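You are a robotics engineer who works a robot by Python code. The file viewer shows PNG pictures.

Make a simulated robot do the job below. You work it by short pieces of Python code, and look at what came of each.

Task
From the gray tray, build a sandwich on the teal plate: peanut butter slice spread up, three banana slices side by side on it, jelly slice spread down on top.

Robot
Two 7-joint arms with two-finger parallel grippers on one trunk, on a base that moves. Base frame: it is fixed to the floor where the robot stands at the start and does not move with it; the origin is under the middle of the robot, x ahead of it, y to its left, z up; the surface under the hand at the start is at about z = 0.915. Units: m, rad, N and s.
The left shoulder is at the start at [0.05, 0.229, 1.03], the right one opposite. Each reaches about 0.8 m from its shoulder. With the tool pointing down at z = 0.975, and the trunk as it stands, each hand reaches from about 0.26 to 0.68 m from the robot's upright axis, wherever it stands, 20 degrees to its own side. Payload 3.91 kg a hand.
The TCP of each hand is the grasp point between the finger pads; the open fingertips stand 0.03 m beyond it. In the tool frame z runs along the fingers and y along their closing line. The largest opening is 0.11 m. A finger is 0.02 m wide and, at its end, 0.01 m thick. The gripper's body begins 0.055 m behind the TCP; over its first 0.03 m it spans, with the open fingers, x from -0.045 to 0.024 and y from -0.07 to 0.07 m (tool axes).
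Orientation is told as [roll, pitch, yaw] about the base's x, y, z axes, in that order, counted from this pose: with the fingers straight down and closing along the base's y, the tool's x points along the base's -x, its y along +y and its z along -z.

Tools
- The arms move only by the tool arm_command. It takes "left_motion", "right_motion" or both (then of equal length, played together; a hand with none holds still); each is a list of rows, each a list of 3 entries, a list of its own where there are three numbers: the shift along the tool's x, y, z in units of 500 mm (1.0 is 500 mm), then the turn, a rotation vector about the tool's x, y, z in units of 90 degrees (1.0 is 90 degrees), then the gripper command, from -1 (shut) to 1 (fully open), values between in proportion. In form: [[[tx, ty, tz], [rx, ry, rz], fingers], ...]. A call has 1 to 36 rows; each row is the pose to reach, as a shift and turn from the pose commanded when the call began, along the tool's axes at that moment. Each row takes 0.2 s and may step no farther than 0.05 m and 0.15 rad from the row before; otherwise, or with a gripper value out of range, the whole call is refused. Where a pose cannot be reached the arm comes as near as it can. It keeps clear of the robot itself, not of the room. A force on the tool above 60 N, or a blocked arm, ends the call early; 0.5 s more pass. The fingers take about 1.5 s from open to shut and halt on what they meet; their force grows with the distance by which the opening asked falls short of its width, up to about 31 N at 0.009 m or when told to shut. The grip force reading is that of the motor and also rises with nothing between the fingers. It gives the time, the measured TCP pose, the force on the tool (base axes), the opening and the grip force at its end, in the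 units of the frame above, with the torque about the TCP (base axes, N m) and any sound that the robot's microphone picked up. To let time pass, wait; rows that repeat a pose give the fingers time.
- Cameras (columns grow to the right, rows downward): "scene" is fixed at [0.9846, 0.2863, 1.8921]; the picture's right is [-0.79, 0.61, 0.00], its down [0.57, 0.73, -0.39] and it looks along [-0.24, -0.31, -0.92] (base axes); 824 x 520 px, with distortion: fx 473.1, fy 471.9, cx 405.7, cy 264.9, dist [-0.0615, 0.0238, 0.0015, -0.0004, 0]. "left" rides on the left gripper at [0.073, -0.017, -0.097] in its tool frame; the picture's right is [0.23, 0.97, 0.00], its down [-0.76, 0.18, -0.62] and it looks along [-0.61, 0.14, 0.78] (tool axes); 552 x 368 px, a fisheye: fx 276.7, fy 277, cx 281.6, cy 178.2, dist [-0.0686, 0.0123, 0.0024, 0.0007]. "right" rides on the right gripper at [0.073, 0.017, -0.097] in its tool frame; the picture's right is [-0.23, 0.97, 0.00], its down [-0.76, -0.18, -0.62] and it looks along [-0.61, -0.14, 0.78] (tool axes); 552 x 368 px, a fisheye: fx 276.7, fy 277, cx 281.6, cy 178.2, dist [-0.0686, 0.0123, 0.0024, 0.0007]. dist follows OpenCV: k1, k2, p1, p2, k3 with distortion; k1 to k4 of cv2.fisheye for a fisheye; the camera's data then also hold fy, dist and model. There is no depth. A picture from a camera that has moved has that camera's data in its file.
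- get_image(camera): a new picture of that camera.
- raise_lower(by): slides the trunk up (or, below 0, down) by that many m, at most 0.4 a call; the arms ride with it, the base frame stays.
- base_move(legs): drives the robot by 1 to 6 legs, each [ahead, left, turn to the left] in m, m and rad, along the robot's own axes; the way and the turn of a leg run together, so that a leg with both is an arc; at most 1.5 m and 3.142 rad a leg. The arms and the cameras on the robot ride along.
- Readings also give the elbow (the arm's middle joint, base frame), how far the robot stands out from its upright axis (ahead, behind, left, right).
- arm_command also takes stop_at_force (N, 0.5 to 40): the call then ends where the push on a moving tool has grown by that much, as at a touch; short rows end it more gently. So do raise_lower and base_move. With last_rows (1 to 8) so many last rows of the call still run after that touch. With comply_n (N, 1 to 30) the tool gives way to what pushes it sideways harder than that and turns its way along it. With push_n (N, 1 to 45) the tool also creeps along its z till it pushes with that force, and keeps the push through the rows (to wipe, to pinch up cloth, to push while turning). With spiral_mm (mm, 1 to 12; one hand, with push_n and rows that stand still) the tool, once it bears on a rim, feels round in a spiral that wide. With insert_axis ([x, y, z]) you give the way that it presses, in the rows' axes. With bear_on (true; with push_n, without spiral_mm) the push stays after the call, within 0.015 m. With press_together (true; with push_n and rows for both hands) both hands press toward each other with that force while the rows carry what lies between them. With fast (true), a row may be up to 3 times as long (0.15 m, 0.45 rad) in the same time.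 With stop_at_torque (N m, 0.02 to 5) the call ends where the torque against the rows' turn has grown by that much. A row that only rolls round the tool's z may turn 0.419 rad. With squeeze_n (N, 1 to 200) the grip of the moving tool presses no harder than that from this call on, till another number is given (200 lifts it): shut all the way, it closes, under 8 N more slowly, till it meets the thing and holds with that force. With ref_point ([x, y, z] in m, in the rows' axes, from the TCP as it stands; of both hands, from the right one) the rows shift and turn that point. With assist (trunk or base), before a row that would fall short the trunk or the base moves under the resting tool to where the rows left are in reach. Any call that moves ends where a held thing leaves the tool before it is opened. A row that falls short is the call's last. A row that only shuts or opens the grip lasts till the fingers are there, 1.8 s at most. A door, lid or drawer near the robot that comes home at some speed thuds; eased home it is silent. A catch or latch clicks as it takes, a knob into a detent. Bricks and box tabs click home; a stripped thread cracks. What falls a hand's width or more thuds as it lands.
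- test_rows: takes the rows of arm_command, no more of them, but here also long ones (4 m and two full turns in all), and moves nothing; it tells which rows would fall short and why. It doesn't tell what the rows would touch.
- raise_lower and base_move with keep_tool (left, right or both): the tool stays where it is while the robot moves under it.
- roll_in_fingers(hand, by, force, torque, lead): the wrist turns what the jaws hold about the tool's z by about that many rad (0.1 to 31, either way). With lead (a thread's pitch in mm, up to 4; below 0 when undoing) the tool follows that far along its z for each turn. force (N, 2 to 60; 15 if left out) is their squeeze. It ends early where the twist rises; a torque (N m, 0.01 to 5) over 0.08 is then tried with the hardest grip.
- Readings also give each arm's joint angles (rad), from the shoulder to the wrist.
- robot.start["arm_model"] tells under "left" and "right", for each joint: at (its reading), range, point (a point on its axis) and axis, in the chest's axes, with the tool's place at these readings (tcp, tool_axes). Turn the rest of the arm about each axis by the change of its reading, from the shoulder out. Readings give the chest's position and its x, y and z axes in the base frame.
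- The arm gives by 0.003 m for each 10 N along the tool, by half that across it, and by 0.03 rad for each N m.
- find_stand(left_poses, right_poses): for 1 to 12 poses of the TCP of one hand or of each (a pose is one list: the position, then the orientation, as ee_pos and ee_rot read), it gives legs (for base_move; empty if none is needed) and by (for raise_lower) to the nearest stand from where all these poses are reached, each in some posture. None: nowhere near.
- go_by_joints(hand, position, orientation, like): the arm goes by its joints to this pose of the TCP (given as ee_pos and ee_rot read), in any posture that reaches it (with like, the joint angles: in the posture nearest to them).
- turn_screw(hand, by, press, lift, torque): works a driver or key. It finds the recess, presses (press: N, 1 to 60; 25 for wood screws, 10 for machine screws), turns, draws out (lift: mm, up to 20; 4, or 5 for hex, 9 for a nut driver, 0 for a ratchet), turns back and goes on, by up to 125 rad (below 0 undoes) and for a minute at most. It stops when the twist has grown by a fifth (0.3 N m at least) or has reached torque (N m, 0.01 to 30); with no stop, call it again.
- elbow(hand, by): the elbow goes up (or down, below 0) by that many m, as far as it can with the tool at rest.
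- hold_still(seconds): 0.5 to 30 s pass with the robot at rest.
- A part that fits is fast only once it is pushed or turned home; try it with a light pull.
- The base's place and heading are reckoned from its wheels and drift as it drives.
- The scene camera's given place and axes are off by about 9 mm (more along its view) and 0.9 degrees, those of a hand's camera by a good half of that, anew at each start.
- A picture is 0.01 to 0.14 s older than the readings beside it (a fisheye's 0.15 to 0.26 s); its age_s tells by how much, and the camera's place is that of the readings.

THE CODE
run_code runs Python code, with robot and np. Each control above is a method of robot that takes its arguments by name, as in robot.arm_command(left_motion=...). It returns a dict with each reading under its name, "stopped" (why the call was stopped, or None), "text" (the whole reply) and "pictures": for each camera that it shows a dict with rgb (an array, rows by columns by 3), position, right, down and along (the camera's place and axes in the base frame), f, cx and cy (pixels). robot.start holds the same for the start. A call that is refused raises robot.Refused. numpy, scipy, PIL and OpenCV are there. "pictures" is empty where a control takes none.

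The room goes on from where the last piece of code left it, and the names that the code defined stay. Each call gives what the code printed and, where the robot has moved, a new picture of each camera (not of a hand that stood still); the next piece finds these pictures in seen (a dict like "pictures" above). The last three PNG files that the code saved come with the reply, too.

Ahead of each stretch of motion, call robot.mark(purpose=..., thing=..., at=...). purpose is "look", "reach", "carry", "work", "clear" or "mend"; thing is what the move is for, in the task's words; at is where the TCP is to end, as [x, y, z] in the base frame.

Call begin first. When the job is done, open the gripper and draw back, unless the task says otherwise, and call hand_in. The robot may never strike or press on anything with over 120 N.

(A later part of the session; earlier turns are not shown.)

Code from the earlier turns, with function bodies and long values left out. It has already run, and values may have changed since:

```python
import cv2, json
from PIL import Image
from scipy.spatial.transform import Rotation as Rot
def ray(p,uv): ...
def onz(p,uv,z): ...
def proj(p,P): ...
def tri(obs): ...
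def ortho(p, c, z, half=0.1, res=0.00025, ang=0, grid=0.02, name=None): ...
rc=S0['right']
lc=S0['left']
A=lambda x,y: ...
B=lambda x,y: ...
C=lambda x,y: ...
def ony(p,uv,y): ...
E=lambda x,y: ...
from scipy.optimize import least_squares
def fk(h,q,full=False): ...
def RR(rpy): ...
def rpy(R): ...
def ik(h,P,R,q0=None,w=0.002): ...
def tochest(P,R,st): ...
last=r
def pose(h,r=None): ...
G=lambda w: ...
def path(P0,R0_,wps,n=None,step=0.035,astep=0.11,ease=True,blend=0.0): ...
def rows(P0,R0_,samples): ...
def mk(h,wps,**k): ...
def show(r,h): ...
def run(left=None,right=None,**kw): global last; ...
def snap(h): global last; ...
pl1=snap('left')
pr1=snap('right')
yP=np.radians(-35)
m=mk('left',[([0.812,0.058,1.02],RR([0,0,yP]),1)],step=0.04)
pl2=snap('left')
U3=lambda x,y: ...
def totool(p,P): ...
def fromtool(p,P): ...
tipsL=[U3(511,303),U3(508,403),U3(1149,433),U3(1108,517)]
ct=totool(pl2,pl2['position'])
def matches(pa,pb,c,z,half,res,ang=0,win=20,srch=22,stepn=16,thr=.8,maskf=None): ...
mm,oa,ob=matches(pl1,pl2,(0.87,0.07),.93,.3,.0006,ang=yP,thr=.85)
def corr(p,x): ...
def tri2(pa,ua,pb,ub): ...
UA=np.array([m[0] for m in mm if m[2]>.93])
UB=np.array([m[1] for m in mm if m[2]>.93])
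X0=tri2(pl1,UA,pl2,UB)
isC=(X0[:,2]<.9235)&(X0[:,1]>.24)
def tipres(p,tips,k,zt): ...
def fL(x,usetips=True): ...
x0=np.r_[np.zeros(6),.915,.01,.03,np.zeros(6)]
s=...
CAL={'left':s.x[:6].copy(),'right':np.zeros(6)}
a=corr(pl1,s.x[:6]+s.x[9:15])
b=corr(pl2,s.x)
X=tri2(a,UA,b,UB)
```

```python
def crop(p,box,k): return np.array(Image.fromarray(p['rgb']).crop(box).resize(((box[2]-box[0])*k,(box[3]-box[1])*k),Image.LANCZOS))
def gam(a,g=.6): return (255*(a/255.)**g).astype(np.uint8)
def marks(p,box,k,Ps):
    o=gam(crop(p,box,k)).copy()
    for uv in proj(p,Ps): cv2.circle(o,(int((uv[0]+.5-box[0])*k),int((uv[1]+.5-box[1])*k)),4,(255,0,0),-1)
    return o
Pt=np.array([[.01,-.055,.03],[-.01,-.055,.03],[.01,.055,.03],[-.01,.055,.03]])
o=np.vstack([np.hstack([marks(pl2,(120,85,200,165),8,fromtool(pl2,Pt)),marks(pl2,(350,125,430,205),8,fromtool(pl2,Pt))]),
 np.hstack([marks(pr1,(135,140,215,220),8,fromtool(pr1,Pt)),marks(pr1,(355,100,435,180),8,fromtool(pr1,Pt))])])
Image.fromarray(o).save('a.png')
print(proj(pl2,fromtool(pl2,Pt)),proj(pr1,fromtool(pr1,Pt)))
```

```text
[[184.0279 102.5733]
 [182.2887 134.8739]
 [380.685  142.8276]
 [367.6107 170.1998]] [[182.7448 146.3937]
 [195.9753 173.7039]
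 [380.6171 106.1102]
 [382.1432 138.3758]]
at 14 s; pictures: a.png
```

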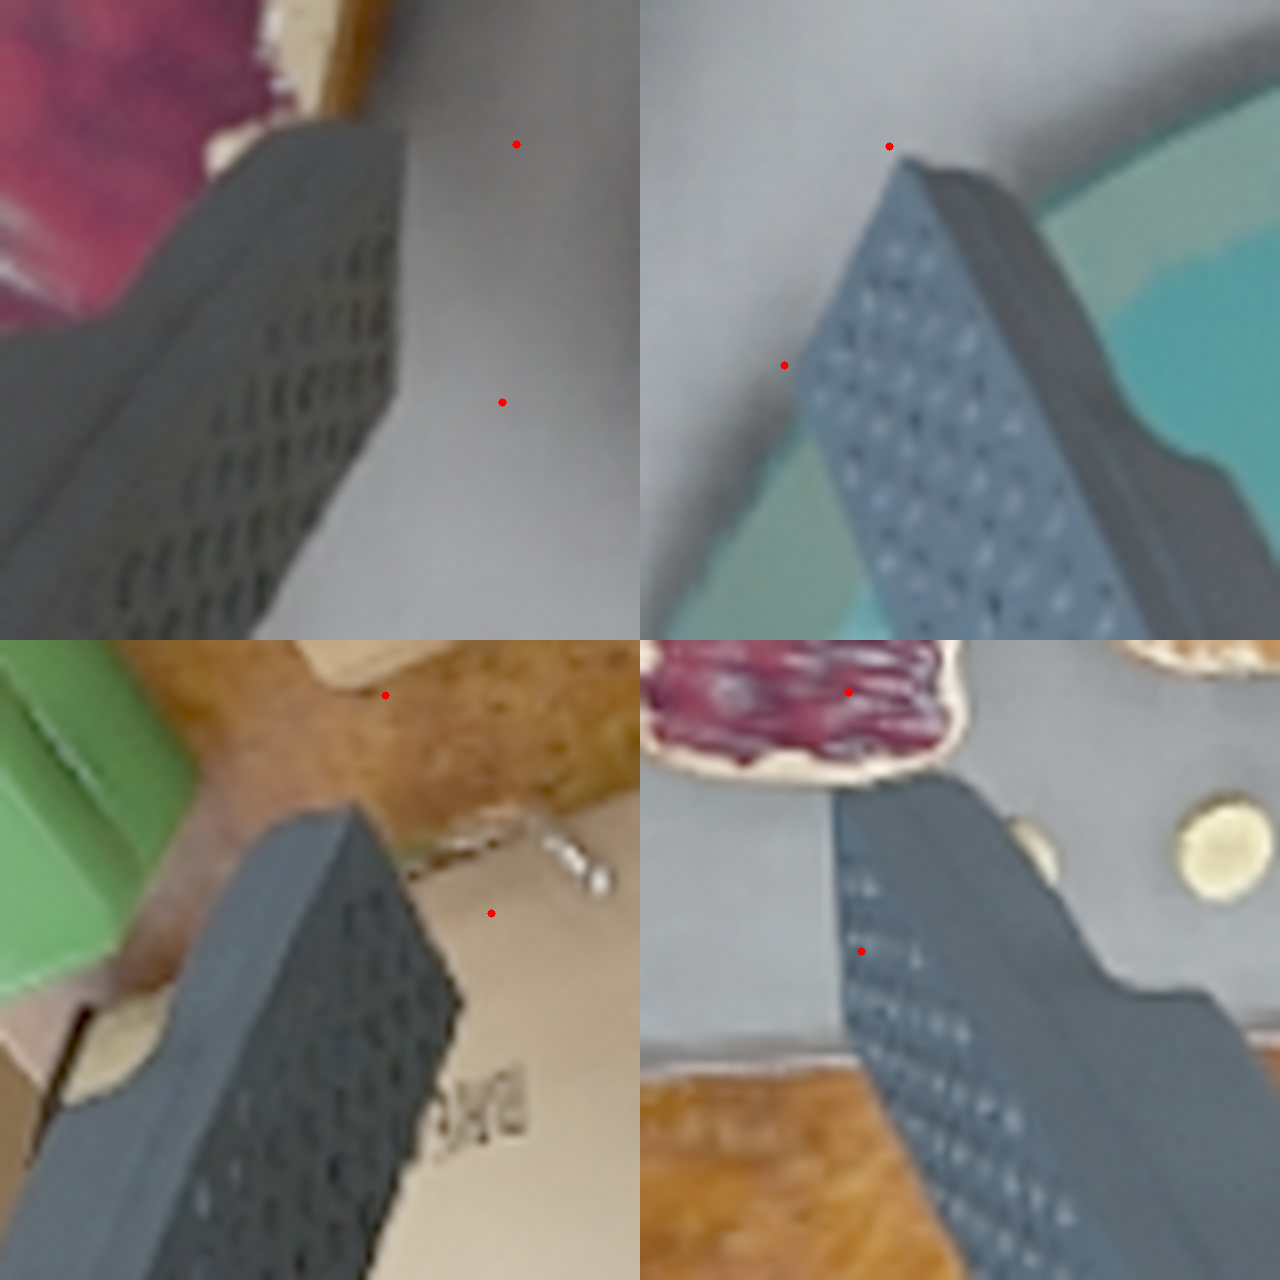

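```python
cl2=corr(pl2,CAL['left']);cl1=a
ortho(cl2,(0.82,0.05),.929,half=.08,res=.00016,ang=yP,grid=.01,name='a.png');
o1=ortho(cl1,(0.98,0.175),.918,half=.12,res=.0003,ang=yP,grid=.02);o2=ortho(cl2,(0.98,0.175),.918,half=.12,res=.0003,ang=yP,grid=.02)
Image.fromarray(np.hstack([o1,o2])).save('b.png')
A5=lambda x,y:(90+(x+.5)/5-.5,(y+.5)/5-.5)
print('b2',tri([(cl1,A5(388,446)),(cl2,U3(517,612))]))
print('b3',tri([(cl1,A5(572,480)),(cl2,U3(748,653))]))
```

```text
b2 (array([ 0.8784, -0.0823,  0.9239]), [array([-0.2, -0. ]), array([0.3, 0. ])])
b3 (array([ 0.9226, -0.017 ,  0.9231]), [array([-0.,  0.]), array([0., 0.])])
at 14 s; pictures: a.png, b.png
```

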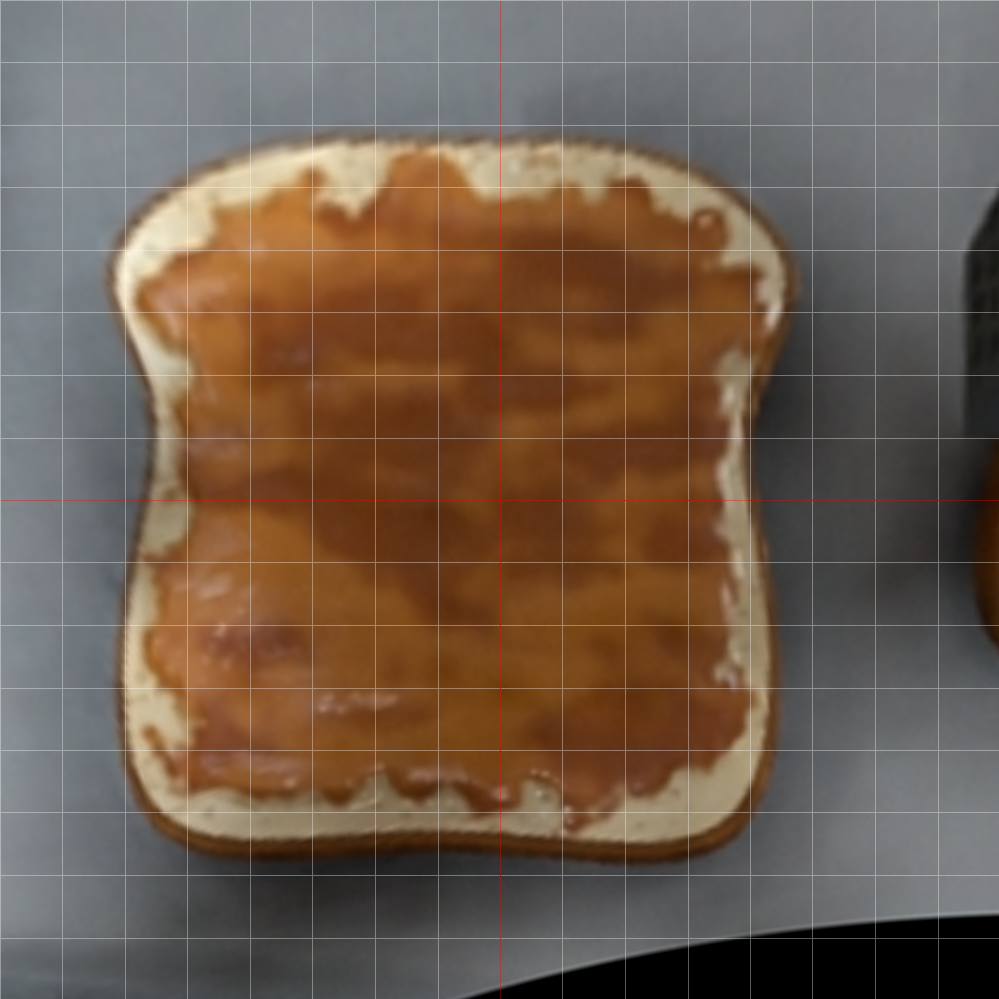

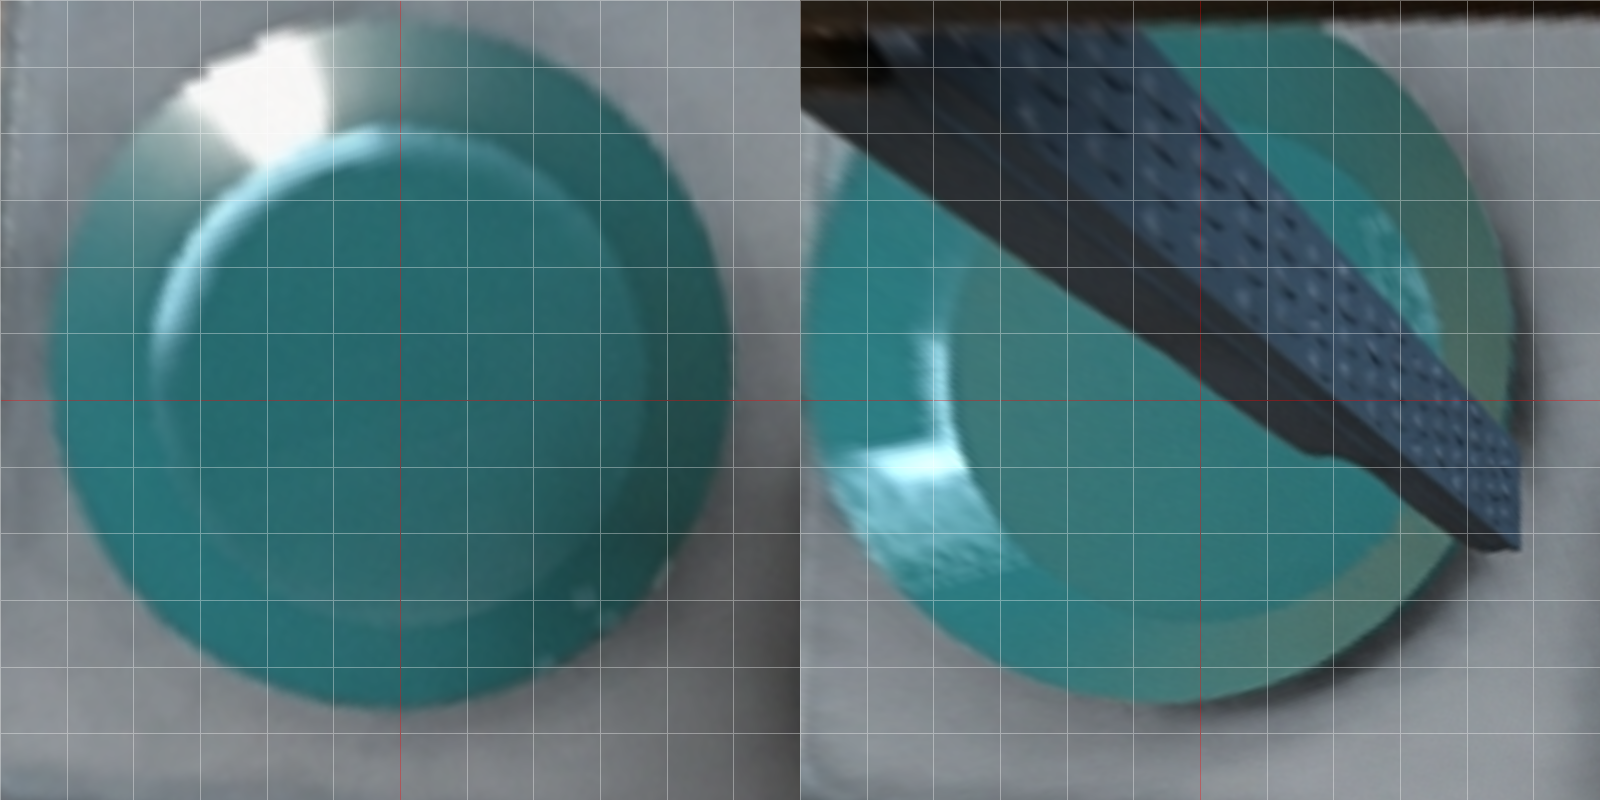

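```python
def uv_(ang): return np.array([np.cos(ang),np.sin(ang),0]),np.array([-np.sin(ang),np.cos(ang),0])
u,v=uv_(yP)
gP=np.array([0.82,0.05,0])+0.008*u+0.0077*v
yP2=np.radians(-35.5)
plate=np.array([0.98,0.175,0])+0.008*u+0.000*v
print(gP,plate)
robot.mark(purpose='reach',thing='peanut butter slice',at=[gP[0],gP[1],0.945])
run(left=mk('left',[(gP+[0,0,.985],RR([0,0,yP2]),1),(gP+[0,0,.967],RR([0,0,yP2]),1)],step=0.02,blend=.4))
pl3=snap('left');cl3=corr(pl3,CAL['left'])
def fingers_on(o,c,ang,half,res,P,R,w=.11):
    u,v=uv_(ang)
    for sgn in(-1,1):
        q=np.array([P+R@np.array([a,sgn*(w/2+b),.03]) for a,b in((-.01,0),(.01,0),(.01,.01),(-.01,.01))])-np.array([c[0],c[1],0])
        cv2.polylines(o,[np.stack([(half-q@v)/res,(half-q@u)/res],1).round().astype(np.int32)],True,(0,255,0),1)
    return o
o=ortho(cl3,gP,.929,half=.08,res=.00016,ang=yP2,grid=.01)
Image.fromarray(fingers_on(o,gP,yP2,.08,.00016,*pose('left'))).save('a.png')
```

```text
[0.831  0.0517 0.    ] [0.9866 0.1704 0.    ]
t 15.3 left pos [0.8309, 0.0519, 0.9693] rot [0.005, -0.006, -0.625] F [-0.8, 0.0, 0.6] w 0.1098 grip 0.1 elbow [0.7205, 0.3195, 1.2385] q [1.801, 0.511, -2.051, 1.316, -1.281, 1.278, -2.51] chest [0.2546, 0.1747, 1.1864] stopped None
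["left joints allow a turn about the tool's z of: [0.524, -5.585]", 'stops so far: 1']
at 15 s; pictures: scene, left, a.png
```

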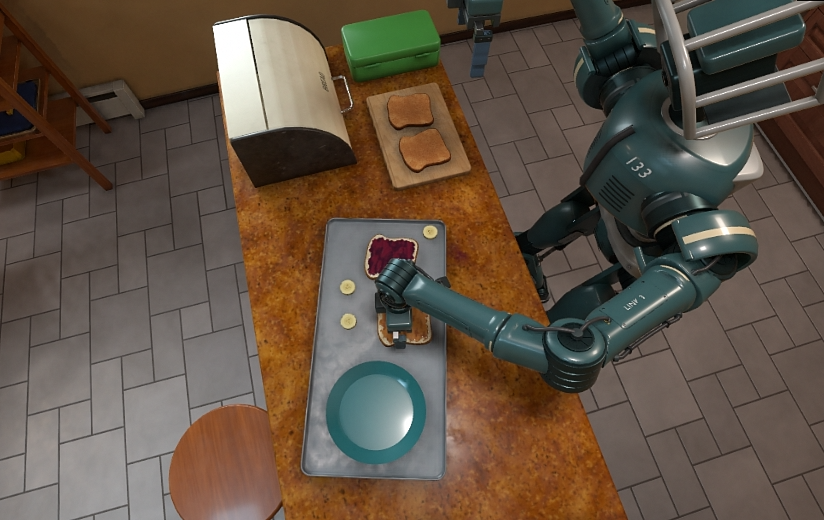

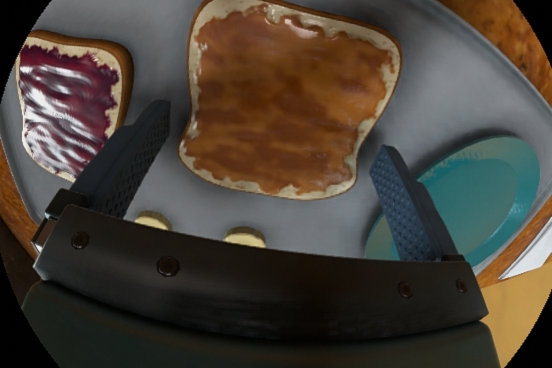

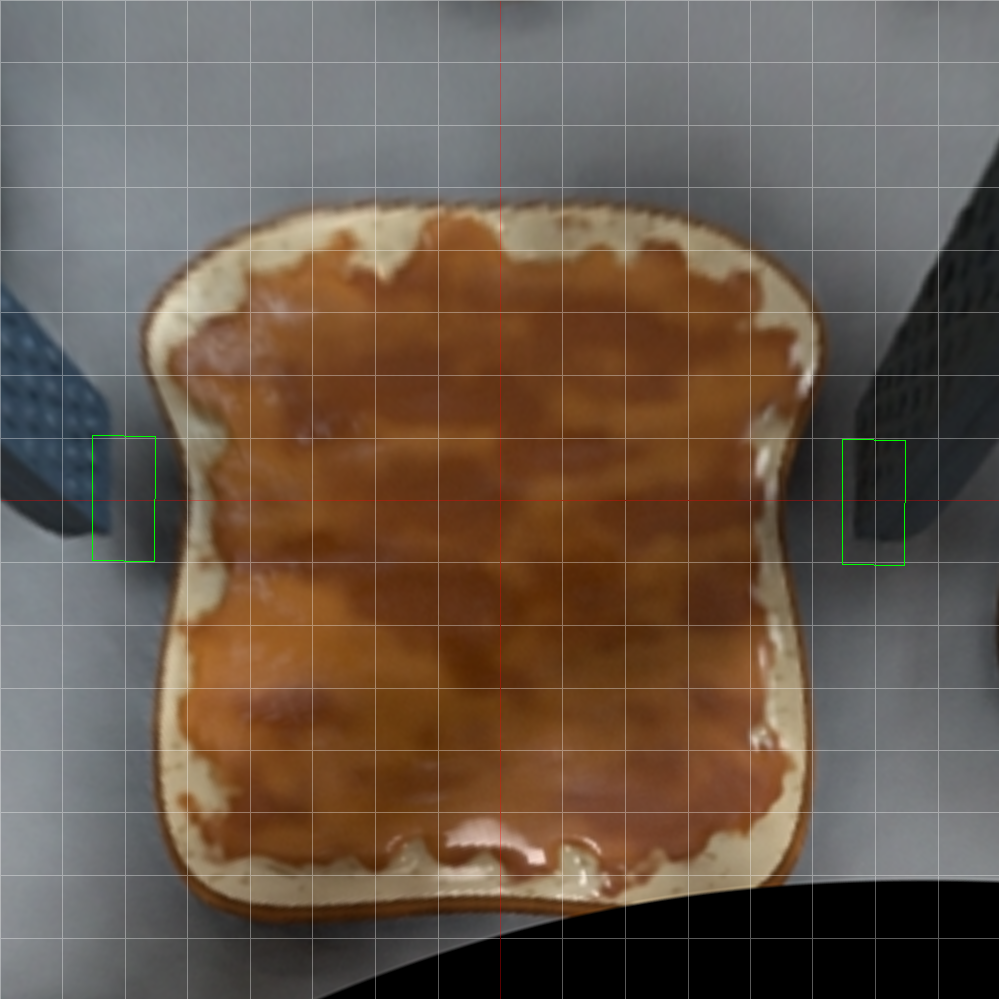

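```python
r=robot.get_image(camera='left');print(r.keys(),r['text'])
p=r['pictures']['left']
for q in (last['pictures']['left'],pl3,seen['left'],p): print(q['position'],q['along'],q['right'],q['age_s'])
for q in (pl1,pl2,pl3): print(totool(q,q['position']),q['along']@q['Rt'],q['right']@q['Rt'])
q=last['pictures']['left'];P_,R_=pose('left');print((q['position']-P_)@R_,q['along']@R_,q['right']@R_)
for q in (lc,):
    P_,R_=pose('left',robot.start);print((q['position']-P_)@R_,q['along']@R_,q['right']@R_)
P_,R_=pose('right',robot.start);print((rc['position']-P_)@R_,rc['along']@R_,rc['right']@R_)
print(np.abs(p['rgb'].astype(int)-pl3['rgb']).mean())
```

```text
dict_keys(['stopped', 'text', 'taken', 'pictures']) taken
Traceback (most recent call last):
  File "code15", line 4, in <module>
    for q in (last['pictures']['left'],pl3,seen['left'],p): print(q['position'],q['along'],q['right'],q['age_s'])
              ~~~~~~~~~~~~~~~~^^^^^^^^
KeyError: 'left'
at 15 s; pictures: none, as the robot has not moved
```

```python
for q in (pl3,seen['left'],p): print(q['position'],q['along'],q['right'],q['age_s'])
for q in (pl1,pl2,pl3): print(totool(q,q['position']),q['along']@q['Rt'],q['right']@q['Rt'])
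P_,R_=pose('left',robot.start);print((lc['position']-P_)@R_,lc['along']@R_,lc['right']@R_)
P_,R_=pose('right',robot.start);print((rc['position']-P_)@R_,rc['along']@R_,rc['right']@R_)
q=pr1;print(totool(q,q['position']),q['along']@q['Rt'],q['right']@q['Rt'])
print(np.abs(p['rgb'].astype(int)-pl3['rgb']).mean())
```

```text
[0.7612 0.0819 1.0657] [ 0.5814 -0.2397 -0.7776] [0.3872 0.922  0.0053] 0.181
[0.7612 0.0819 1.0657] [ 0.5814 -0.2397 -0.7776] [0.3872 0.922  0.0053] 0.181
[0.7612 0.0819 1.0657] [ 0.5814 -0.2397 -0.7776] [0.3872 0.922  0.0053] 0.181
[ 0.0733 -0.0158 -0.0965] [-0.6077  0.1417  0.7814] [0.228  0.9736 0.0008]
[ 0.0717 -0.0171 -0.0983] [-0.6058  0.1402  0.7831] [ 0.2248  0.9745 -0.0006]
[ 0.0735 -0.016  -0.0969] [-0.6071  0.1419  0.782 ] [ 0.2254  0.9743 -0.0018]
[ 0.0734 -0.0178 -0.0956] [-0.6057  0.1427  0.7829] [ 0.2274  0.9738 -0.0016]
[ 0.0722  0.0178 -0.0965] [-0.6068 -0.144   0.7817] [-0.2285  0.9737  0.0022]
[ 0.0731  0.0167 -0.0965] [-0.6066 -0.1392  0.7827] [-0.2247  0.9745 -0.001 ]
0.829619893404747
at 15 s; pictures: none, as the robot has not moved
```

```python
def nominal(h):
    s=1 if h=='left' else -1
    al=np.array([-0.6066,0.1418*s,0.7823]);al/=np.linalg.norm(al)
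    ri=np.array([0.2272*s,0.9738,0.]);ri-=al*(ri@al);ri/=np.linalg.norm(ri)
    return np.array([0.073,-0.017*s,-0.0967]),np.stack([ri,np.cross(al,ri),al],1)
def bestpose(h,p):
    t,M=nominal(h);Rc=np.stack([p['right'],p['down'],p['along']],1)@M.T
    R=Rot.from_matrix(np.array([Rc,p['Rt']])).mean().as_matrix()
    return .5*(p['position']-R@t+p['tcp']),R
def cam(h,p,x=None,dx=np.zeros(6)):
    x=CAL[h] if x is None else x
    t,M=nominal(h);P,R=bestpose(h,p)
    P=P+dx[:3];R=Rot.from_rotvec(dx[3:]).as_matrix()@R
    Mc=R@Rot.from_rotvec(x[3:6]).as_matrix()@M
    q=dict(p);q.update(position=P+R@(t+x[:3]),right=Mc[:,0],down=Mc[:,1],along=Mc[:,2],tcp=P,Rt=R)
    return q
m23,oa,ob=matches(corr(pl2,CAL['left']),cl3,(0.83,0.04),.929,.18,.0004,ang=yP,thr=.93)
UA2=np.array([m[0] for m in m23]);UB2=np.array([m[1] for m in m23]);print(len(m23))
def fL(x):
    a=cam('left',pl1,x[:6],x[9:15]);b=cam('left',pl2,x[:6],x[15:21]);c=cam('left',pl3,x[:6],x[21:27])
    X=tri2(a,UA,b,UB);Y=tri2(b,UA2,c,UB2)
    onP=(np.linalg.norm(X[:,:2]-[.826,.057],axis=1)<.07);onP2=(np.linalg.norm(Y[:,:2]-[.826,.057],axis=1)<.07)
    r=[(proj(a,X)-UA).ravel()/.4,(proj(b,X)-UB).ravel()/.4,(proj(b,Y)-UA2).ravel()/.4,(proj(c,Y)-UB2).ravel()/.4,(X[isC,2]-x[6])/.001,x[:3]/.005,x[3:6]/.007,[(x[6]-.915)/.003,(x[7]-.01)/.001,(x[8]-.03)/.001,(np.median(X[onP,2])-np.median(Y[onP2,2]))/.0003]]
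    r.append((x[9:27].reshape(3,6)/np.r_[[.0006]*3,[.002]*3]).ravel())
    r.append(tipres(b,tipsL,x[7],x[8])/.5)
    fL.z=np.median(X[onP,2])
    return np.concatenate(r)
s=least_squares(fL,np.r_[CAL['left'],.912,.01,.03,np.zeros(18)],loss='soft_l1',x_scale=.003);print(s.x,s.cost,fL.z)
CAL['left']=s.x[:6].copy();zP=fL.z
cl1=cam('left',pl1,dx=s.x[9:15]);cl2=cam('left',pl2,dx=s.x[15:21]);cl3=cam('left',pl3,dx=s.x[21:27])
print(cl3['tcp'],rpy(cl3['Rt']))
o=ortho(cl3,gP,zP,half=.08,res=.00016,ang=yP2,grid=.01)
Image.fromarray(fingers_on(o,gP,yP2,.08,.00016,cl3['tcp'],cl3['Rt'])).save('a.png')
```

```text
94
[-0.0055  0.0034  0.0093 -0.0044 -0.0096 -0.0028  0.9107  0.0096  0.0295
  0.0004 -0.0001 -0.0001 -0.0003 -0.0015 -0.0016 -0.0004  0.0014  0.0007
  0.0001  0.0026  0.0003 -0.     -0.0007 -0.0003  0.0004 -0.0007  0.0021] 100.17536590896975 0.9309483467696678
[0.831  0.0518 0.9692] [ 0.0066 -0.0065 -0.6239]
at 15 s; pictures: a.png
```

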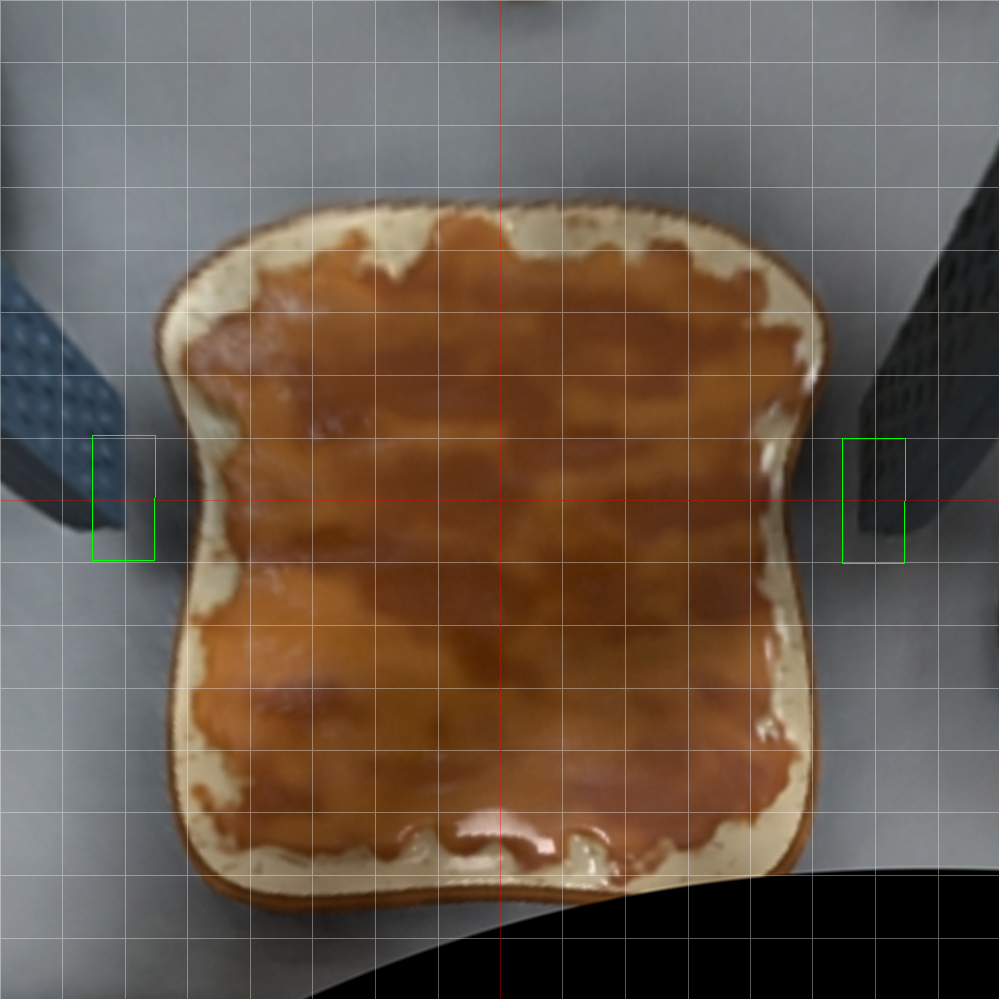

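```python
gP=gP+0.0009*v
RP=RR([0,0,yP2])
P0,Ra=pose('left')
zs=[.965,.960,.956,.953]+list(np.arange(.951,.9355,-.002))
run(left=rows(P0,Ra,[(gP+[0,0,z],RP,1) for z in zs]),stop_at_force=3)
pl4=snap('left');cl4=cam('left',pl4)
print(cl4['tcp'],rpy(cl4['Rt']))
o=ortho(cl4,gP,zP,half=.08,res=.00016,ang=yP2,grid=.01)
Image.fromarray(fingers_on(o,gP,yP2,.08,.00016,cl4['tcp'],cl4['Rt'])).save('a.png')
```

```text
t 17.4 left pos [0.8322, 0.052, 0.9479] rot [-0.003, 0.003, -0.616] F [0.4, 1.7, 1.2] w 0.1098 grip 0.1 elbow [0.7218, 0.315, 1.2287] q [1.759, 0.506, -2.053, 1.295, -1.292, 1.251, -2.51] chest [0.2544, 0.1747, 1.1863] stopped stopped in row 8 (left hand): the force on the tool changed by as much as was asked; the commanded pose now lies on the row's line, as far along as the tool got
["left joints allow a turn about the tool's z of: [0.524, -5.585]", 'stops so far: 1', "stopped in row 8 (left hand): the force on the tool changed by as much as was asked; the commanded pose now lies on the row's line, as far along as the tool got"]
[0.8322 0.0523 0.9484] [-0.002   0.0031 -0.6165]
at 17 s; pictures: scene, left, a.png
```

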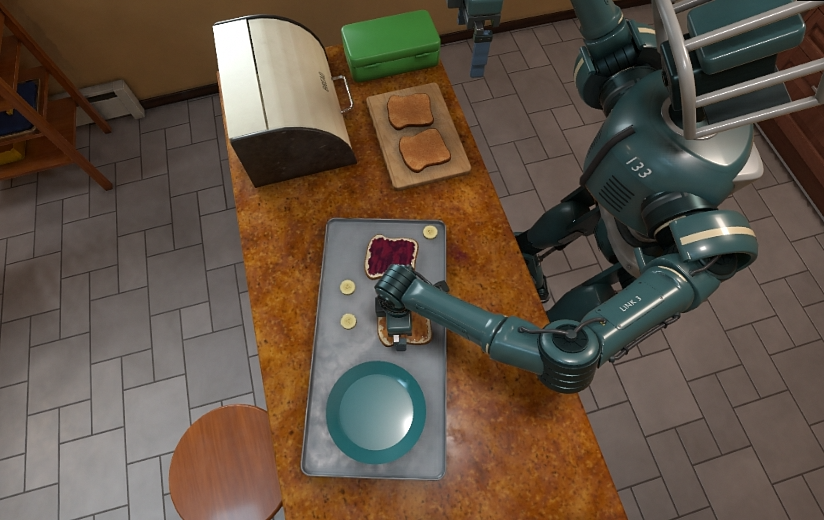

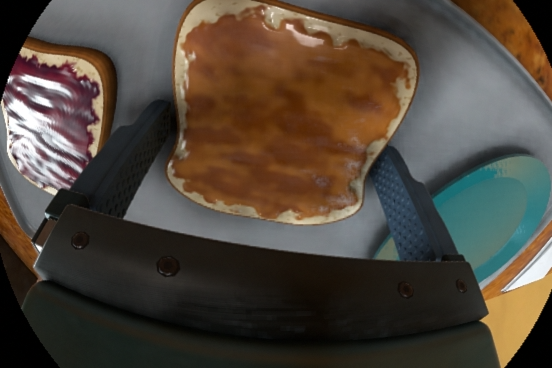

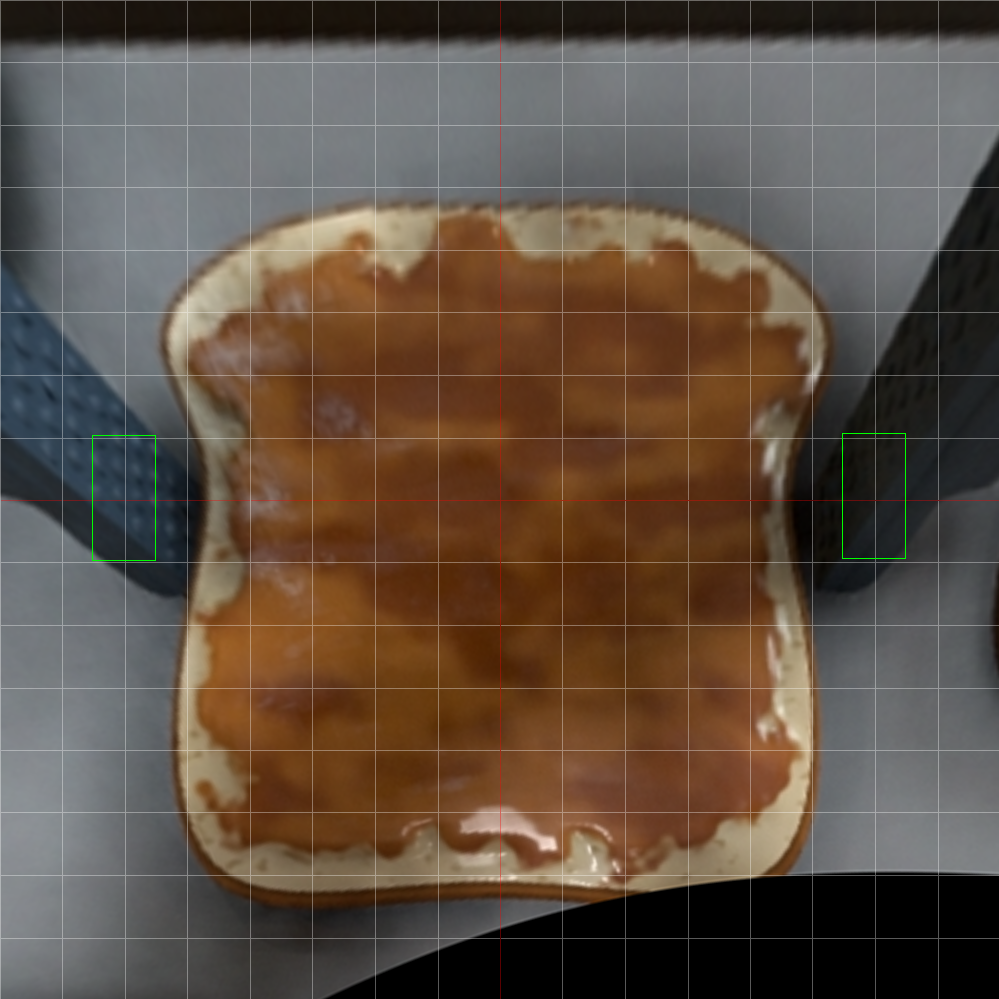

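```python
P0,Ra=pose('left')
up=P0+[0,0,.0015]
run(left=rows(P0,Ra,[(up,Ra,1),(up,Ra,-1)]),squeeze_n=5)
pl5=snap('left');cl5=cam('left',pl5)
o=ortho(cl5,gP,zP,half=.08,res=.00016,ang=yP2,grid=.01)
Image.fromarray(fingers_on(o,gP,yP2,.08,.00016,cl5['tcp'],cl5['Rt'],last['left_width'])).save('a.png')
```

```text
t 23.1 left pos [0.8314, 0.0523, 0.95] rot [-0.001, 0.003, -0.616] F [0.3, -0.3, -0.4] w 0.0406 grip 2.2 elbow [0.7242, 0.315, 1.2277] q [1.761, 0.506, -2.051, 1.297, -1.29, 1.255, -2.51] chest [0.2546, 0.1747, 1.1864] stopped None
["left joints allow a turn about the tool's z of: [0.524, -5.585]", 'stops so far: 1']
at 23 s; pictures: scene, left, a.png
```

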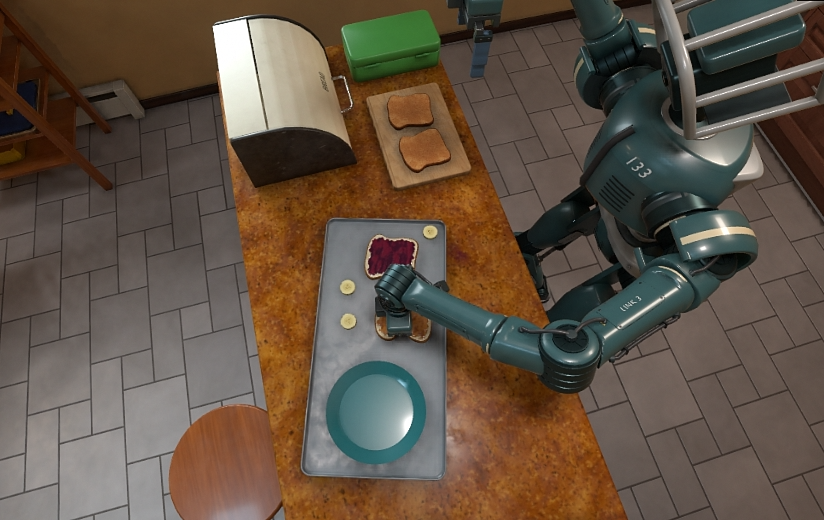

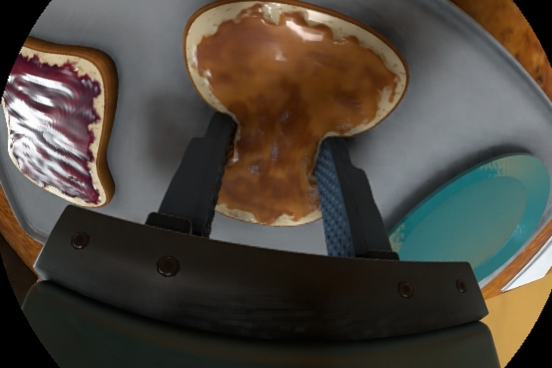

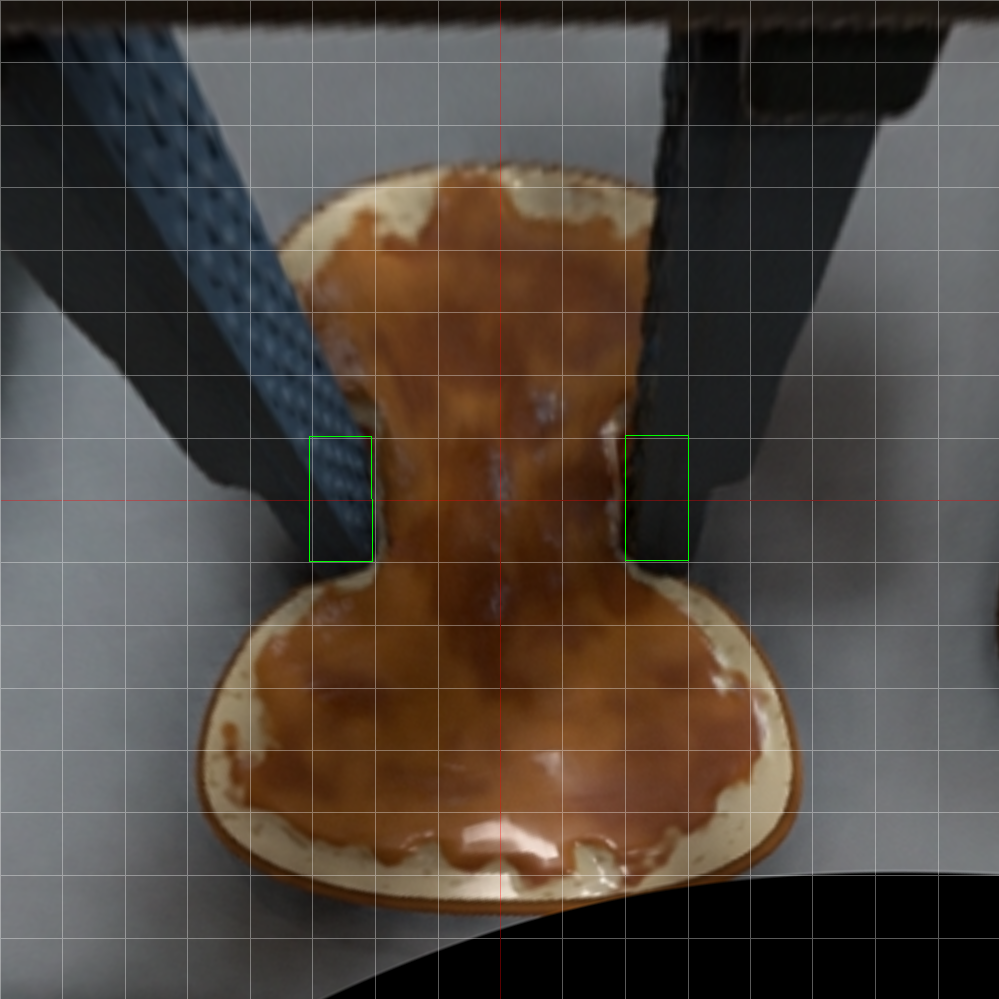

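```python
robot.mark(purpose='mend',thing='peanut butter slice',at=[0.8314,0.0523,0.95])
P0,Ra=pose('left')
run(left=rows(P0,Ra,[(P0,Ra,G(w)) for w in (.052,.064,.074,.081,.081)]))
def lookL(c=None,z=None,ang=None,half=.08,name='a.png'):
    p=snap('left');q=cam('left',p)
    c=q['tcp'] if c is None else c;ang=rpy(q['Rt'])[2] if ang is None else ang
    o=ortho(q,c,z,half=half,res=half/500,ang=ang,grid=.01)
    Image.fromarray(fingers_on(o,c,ang,half,half/500,q['tcp'],q['Rt'],last['left_width'])).save(name);return q
cl6=lookL(gP,zP,yP2)
```

```text
t 25.2 left pos [0.8314, 0.0523, 0.95] rot [-0.001, 0.003, -0.616] F [-0.2, -0.6, -0.2] w 0.0811 grip 0.1 elbow [0.7242, 0.315, 1.2277] q [1.761, 0.506, -2.051, 1.297, -1.29, 1.255, -2.51] chest [0.2546, 0.1747, 1.1864] stopped None
["left joints allow a turn about the tool's z of: [0.524, -5.585]", 'stops so far: 1']
at 25 s; pictures: scene, left, a.png
```

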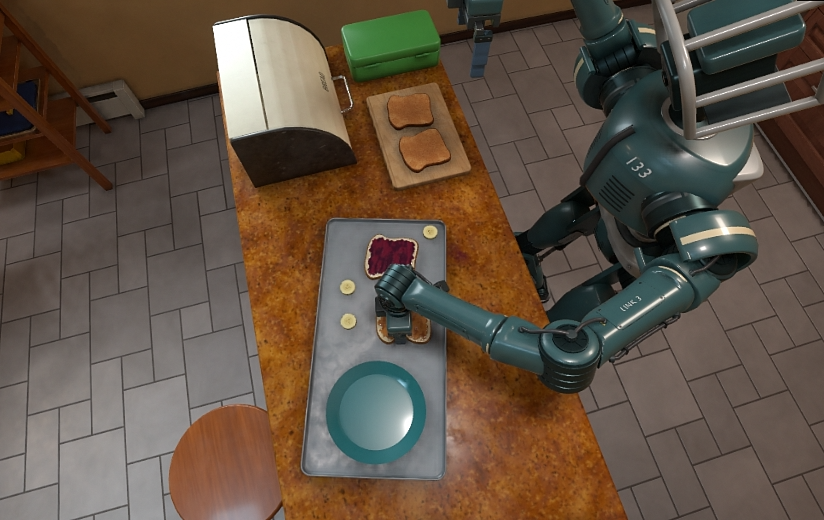

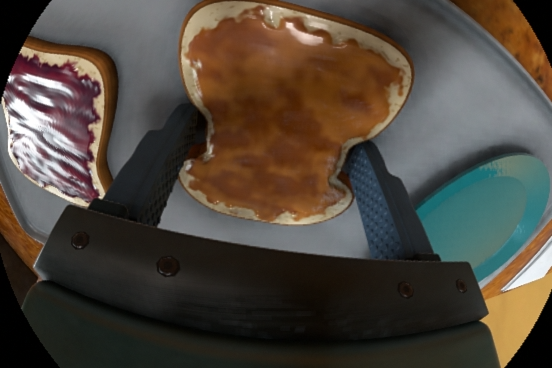

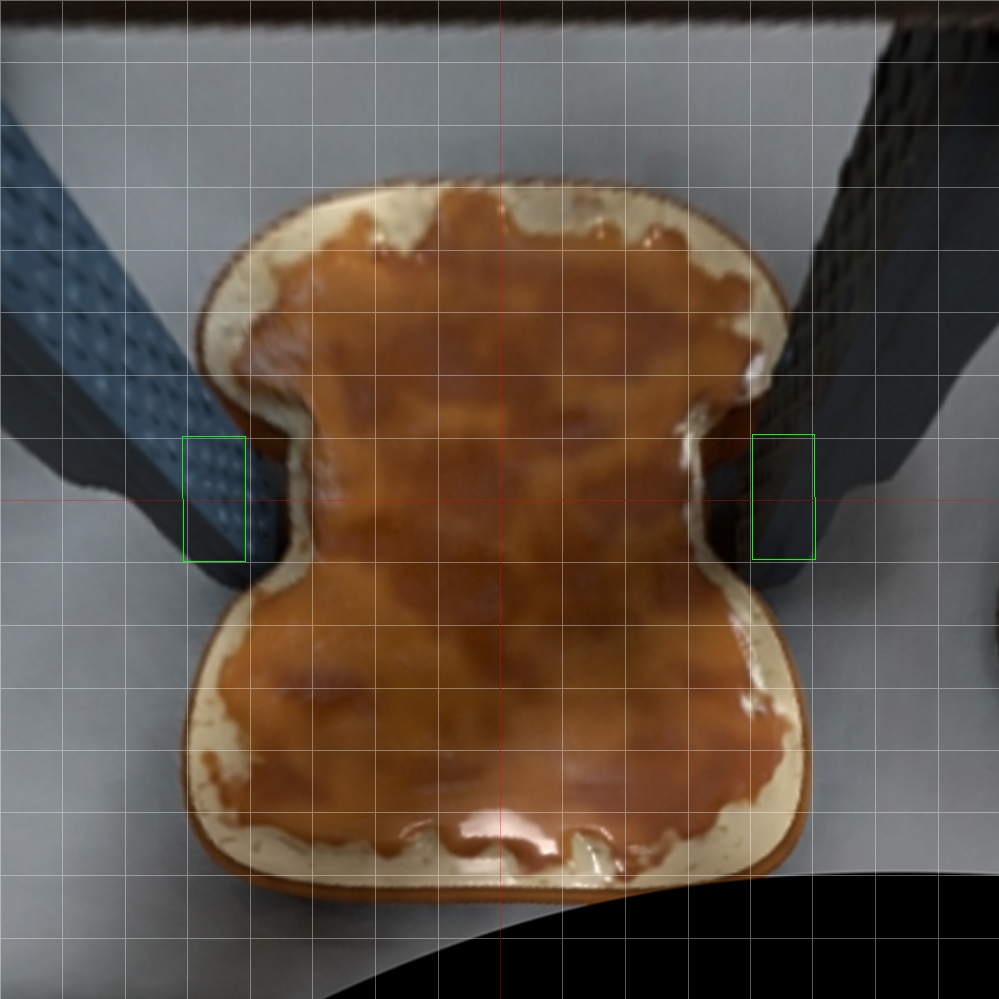

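```python
last=robot.hold_still(seconds=5);show(last,'left')
cl6=lookL(gP,zP,yP2)
```

```text
t 30.2 left pos [0.8314, 0.0523, 0.95] rot [-0.001, 0.003, -0.616] F [0.0, 0.4, 0.0] w 0.0811 grip 0.0 elbow [0.7242, 0.315, 1.2277] q [1.761, 0.506, -2.051, 1.297, -1.29, 1.255, -2.51] chest [0.2546, 0.1747, 1.1864] stopped None
at 30 s; pictures: scene, a.png
```

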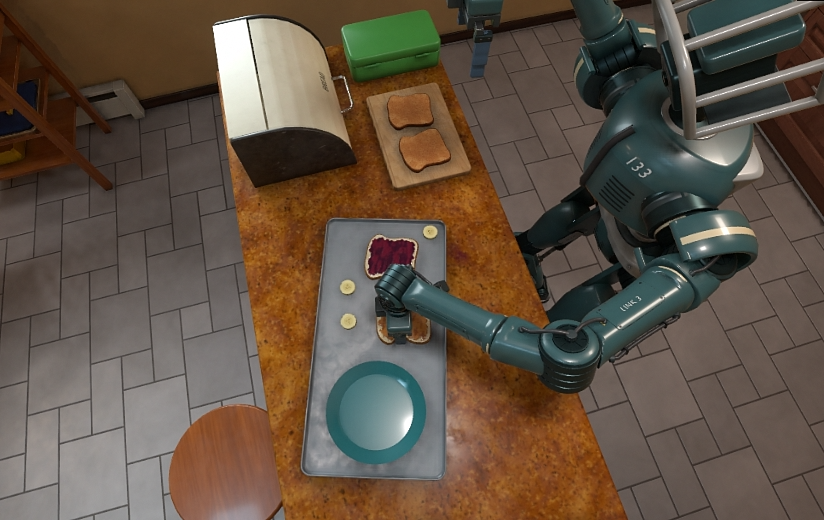

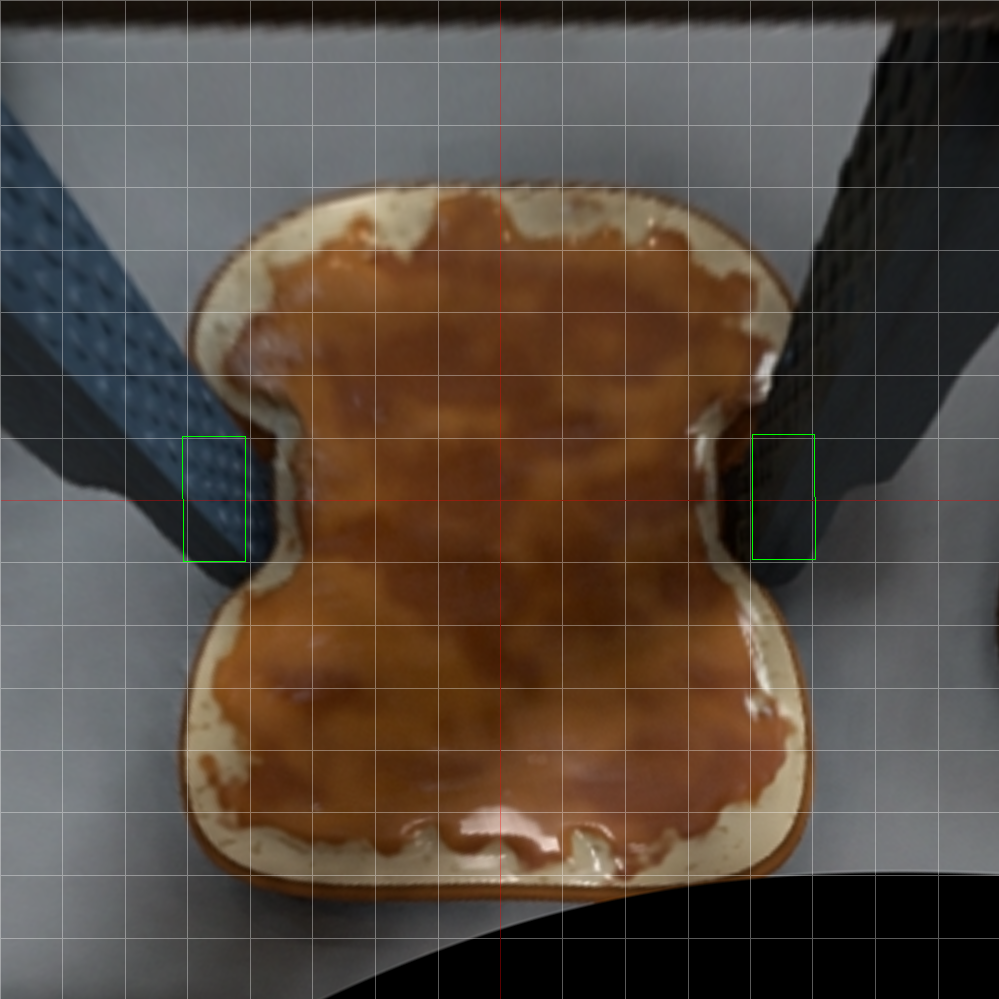

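```python
robot.mark(purpose='carry',thing='peanut butter slice',at=[0.8314,0.0523,0.985])
P0,Ra=pose('left')
wP=.061
run(left=rows(P0,Ra,[(P0,Ra,G(w)) for w in (.072,.065,wP,wP)]+[(P0+[0,0,dz],Ra,G(wP)) for dz in(.003,.009,.018,.028,.035)]))
cl7=lookL(gP,zP+.035,yP2)
```

```text
t 33.8 left pos [0.8302, 0.0505, 0.9862] rot [-0.003, 0.003, -0.616] F [-0.3, -0.6, 0.0] w 0.0604 grip 0.0 elbow [0.7201, 0.3244, 1.2444] q [1.817, 0.518, -2.023, 1.311, -1.267, 1.319, -2.51] chest [0.2546, 0.1747, 1.1864] stopped None
["left joints allow a turn about the tool's z of: [0.524, -5.585]", 'stops so far: 1']
at 34 s; pictures: scene, left, a.png
```

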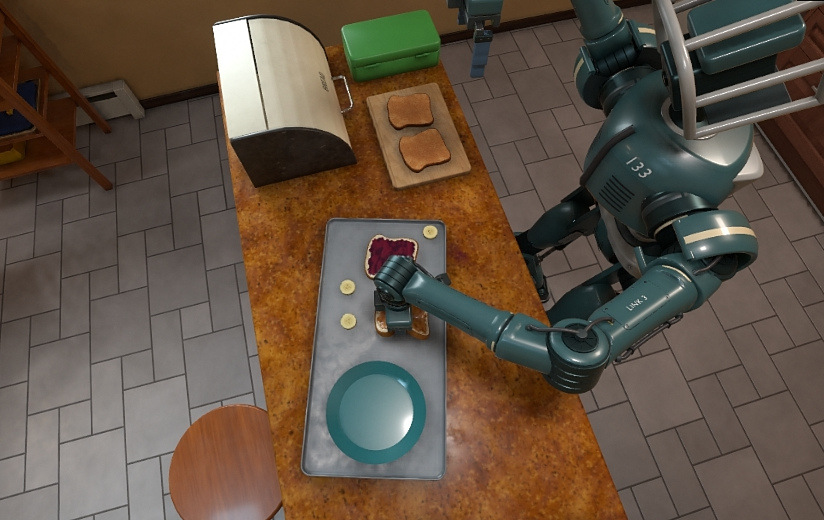

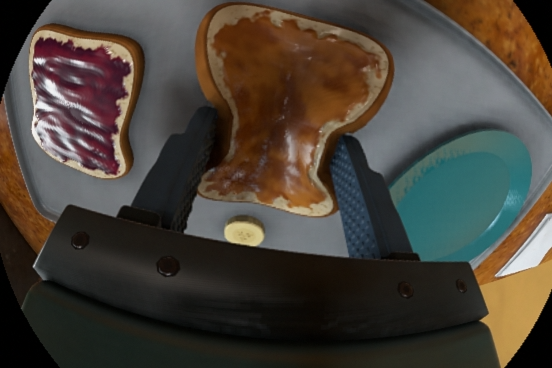

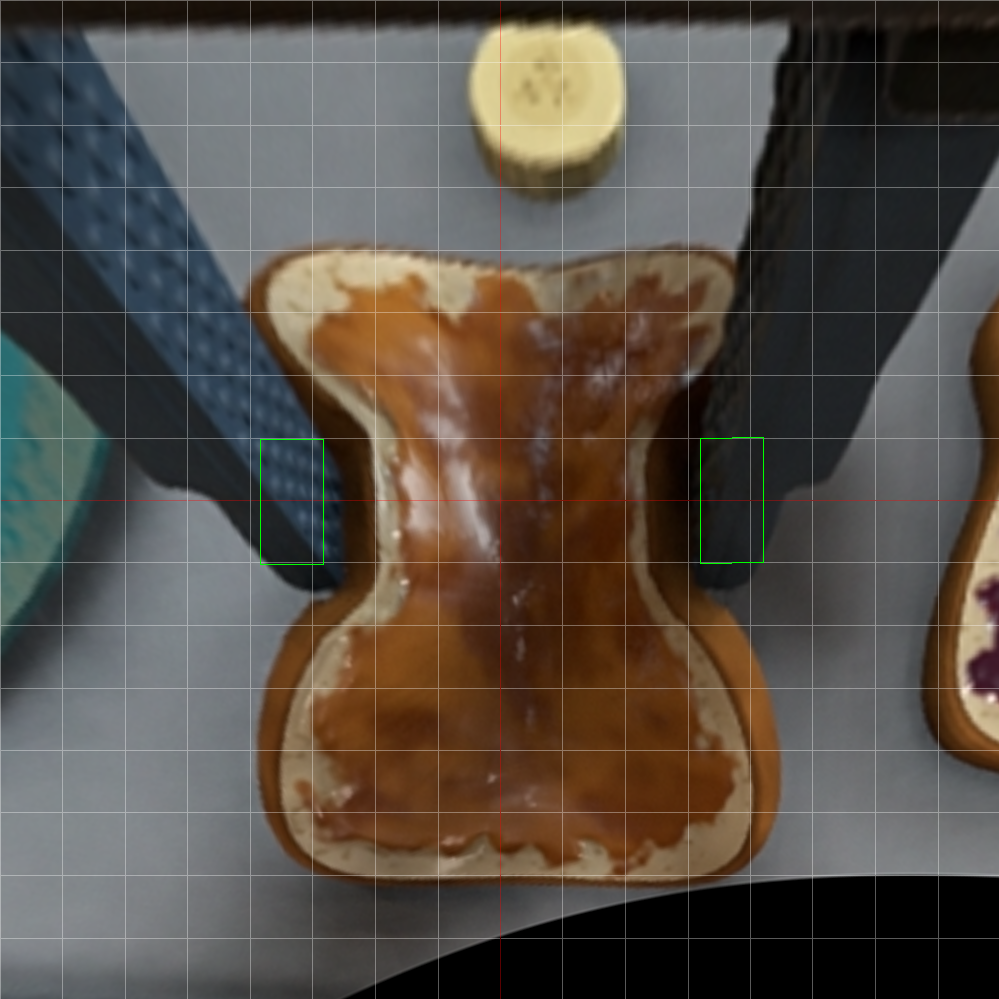

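```python
ps=robot.get_image(camera='scene')['pictures']['scene'];pr=robot.get_image(camera='right')['pictures']['right']
Image.fromarray(np.hstack([gam(crop(ps,(360,280,450,360),10),.8),gam(crop(pr,(395,40,475,120),10),.8)])).save('a.png')
Image.fromarray(gam(crop(cl7,(140,0,440,260),5),.7)).save('b.png')
```

```text
at 34 s; pictures: a.png, b.png
```

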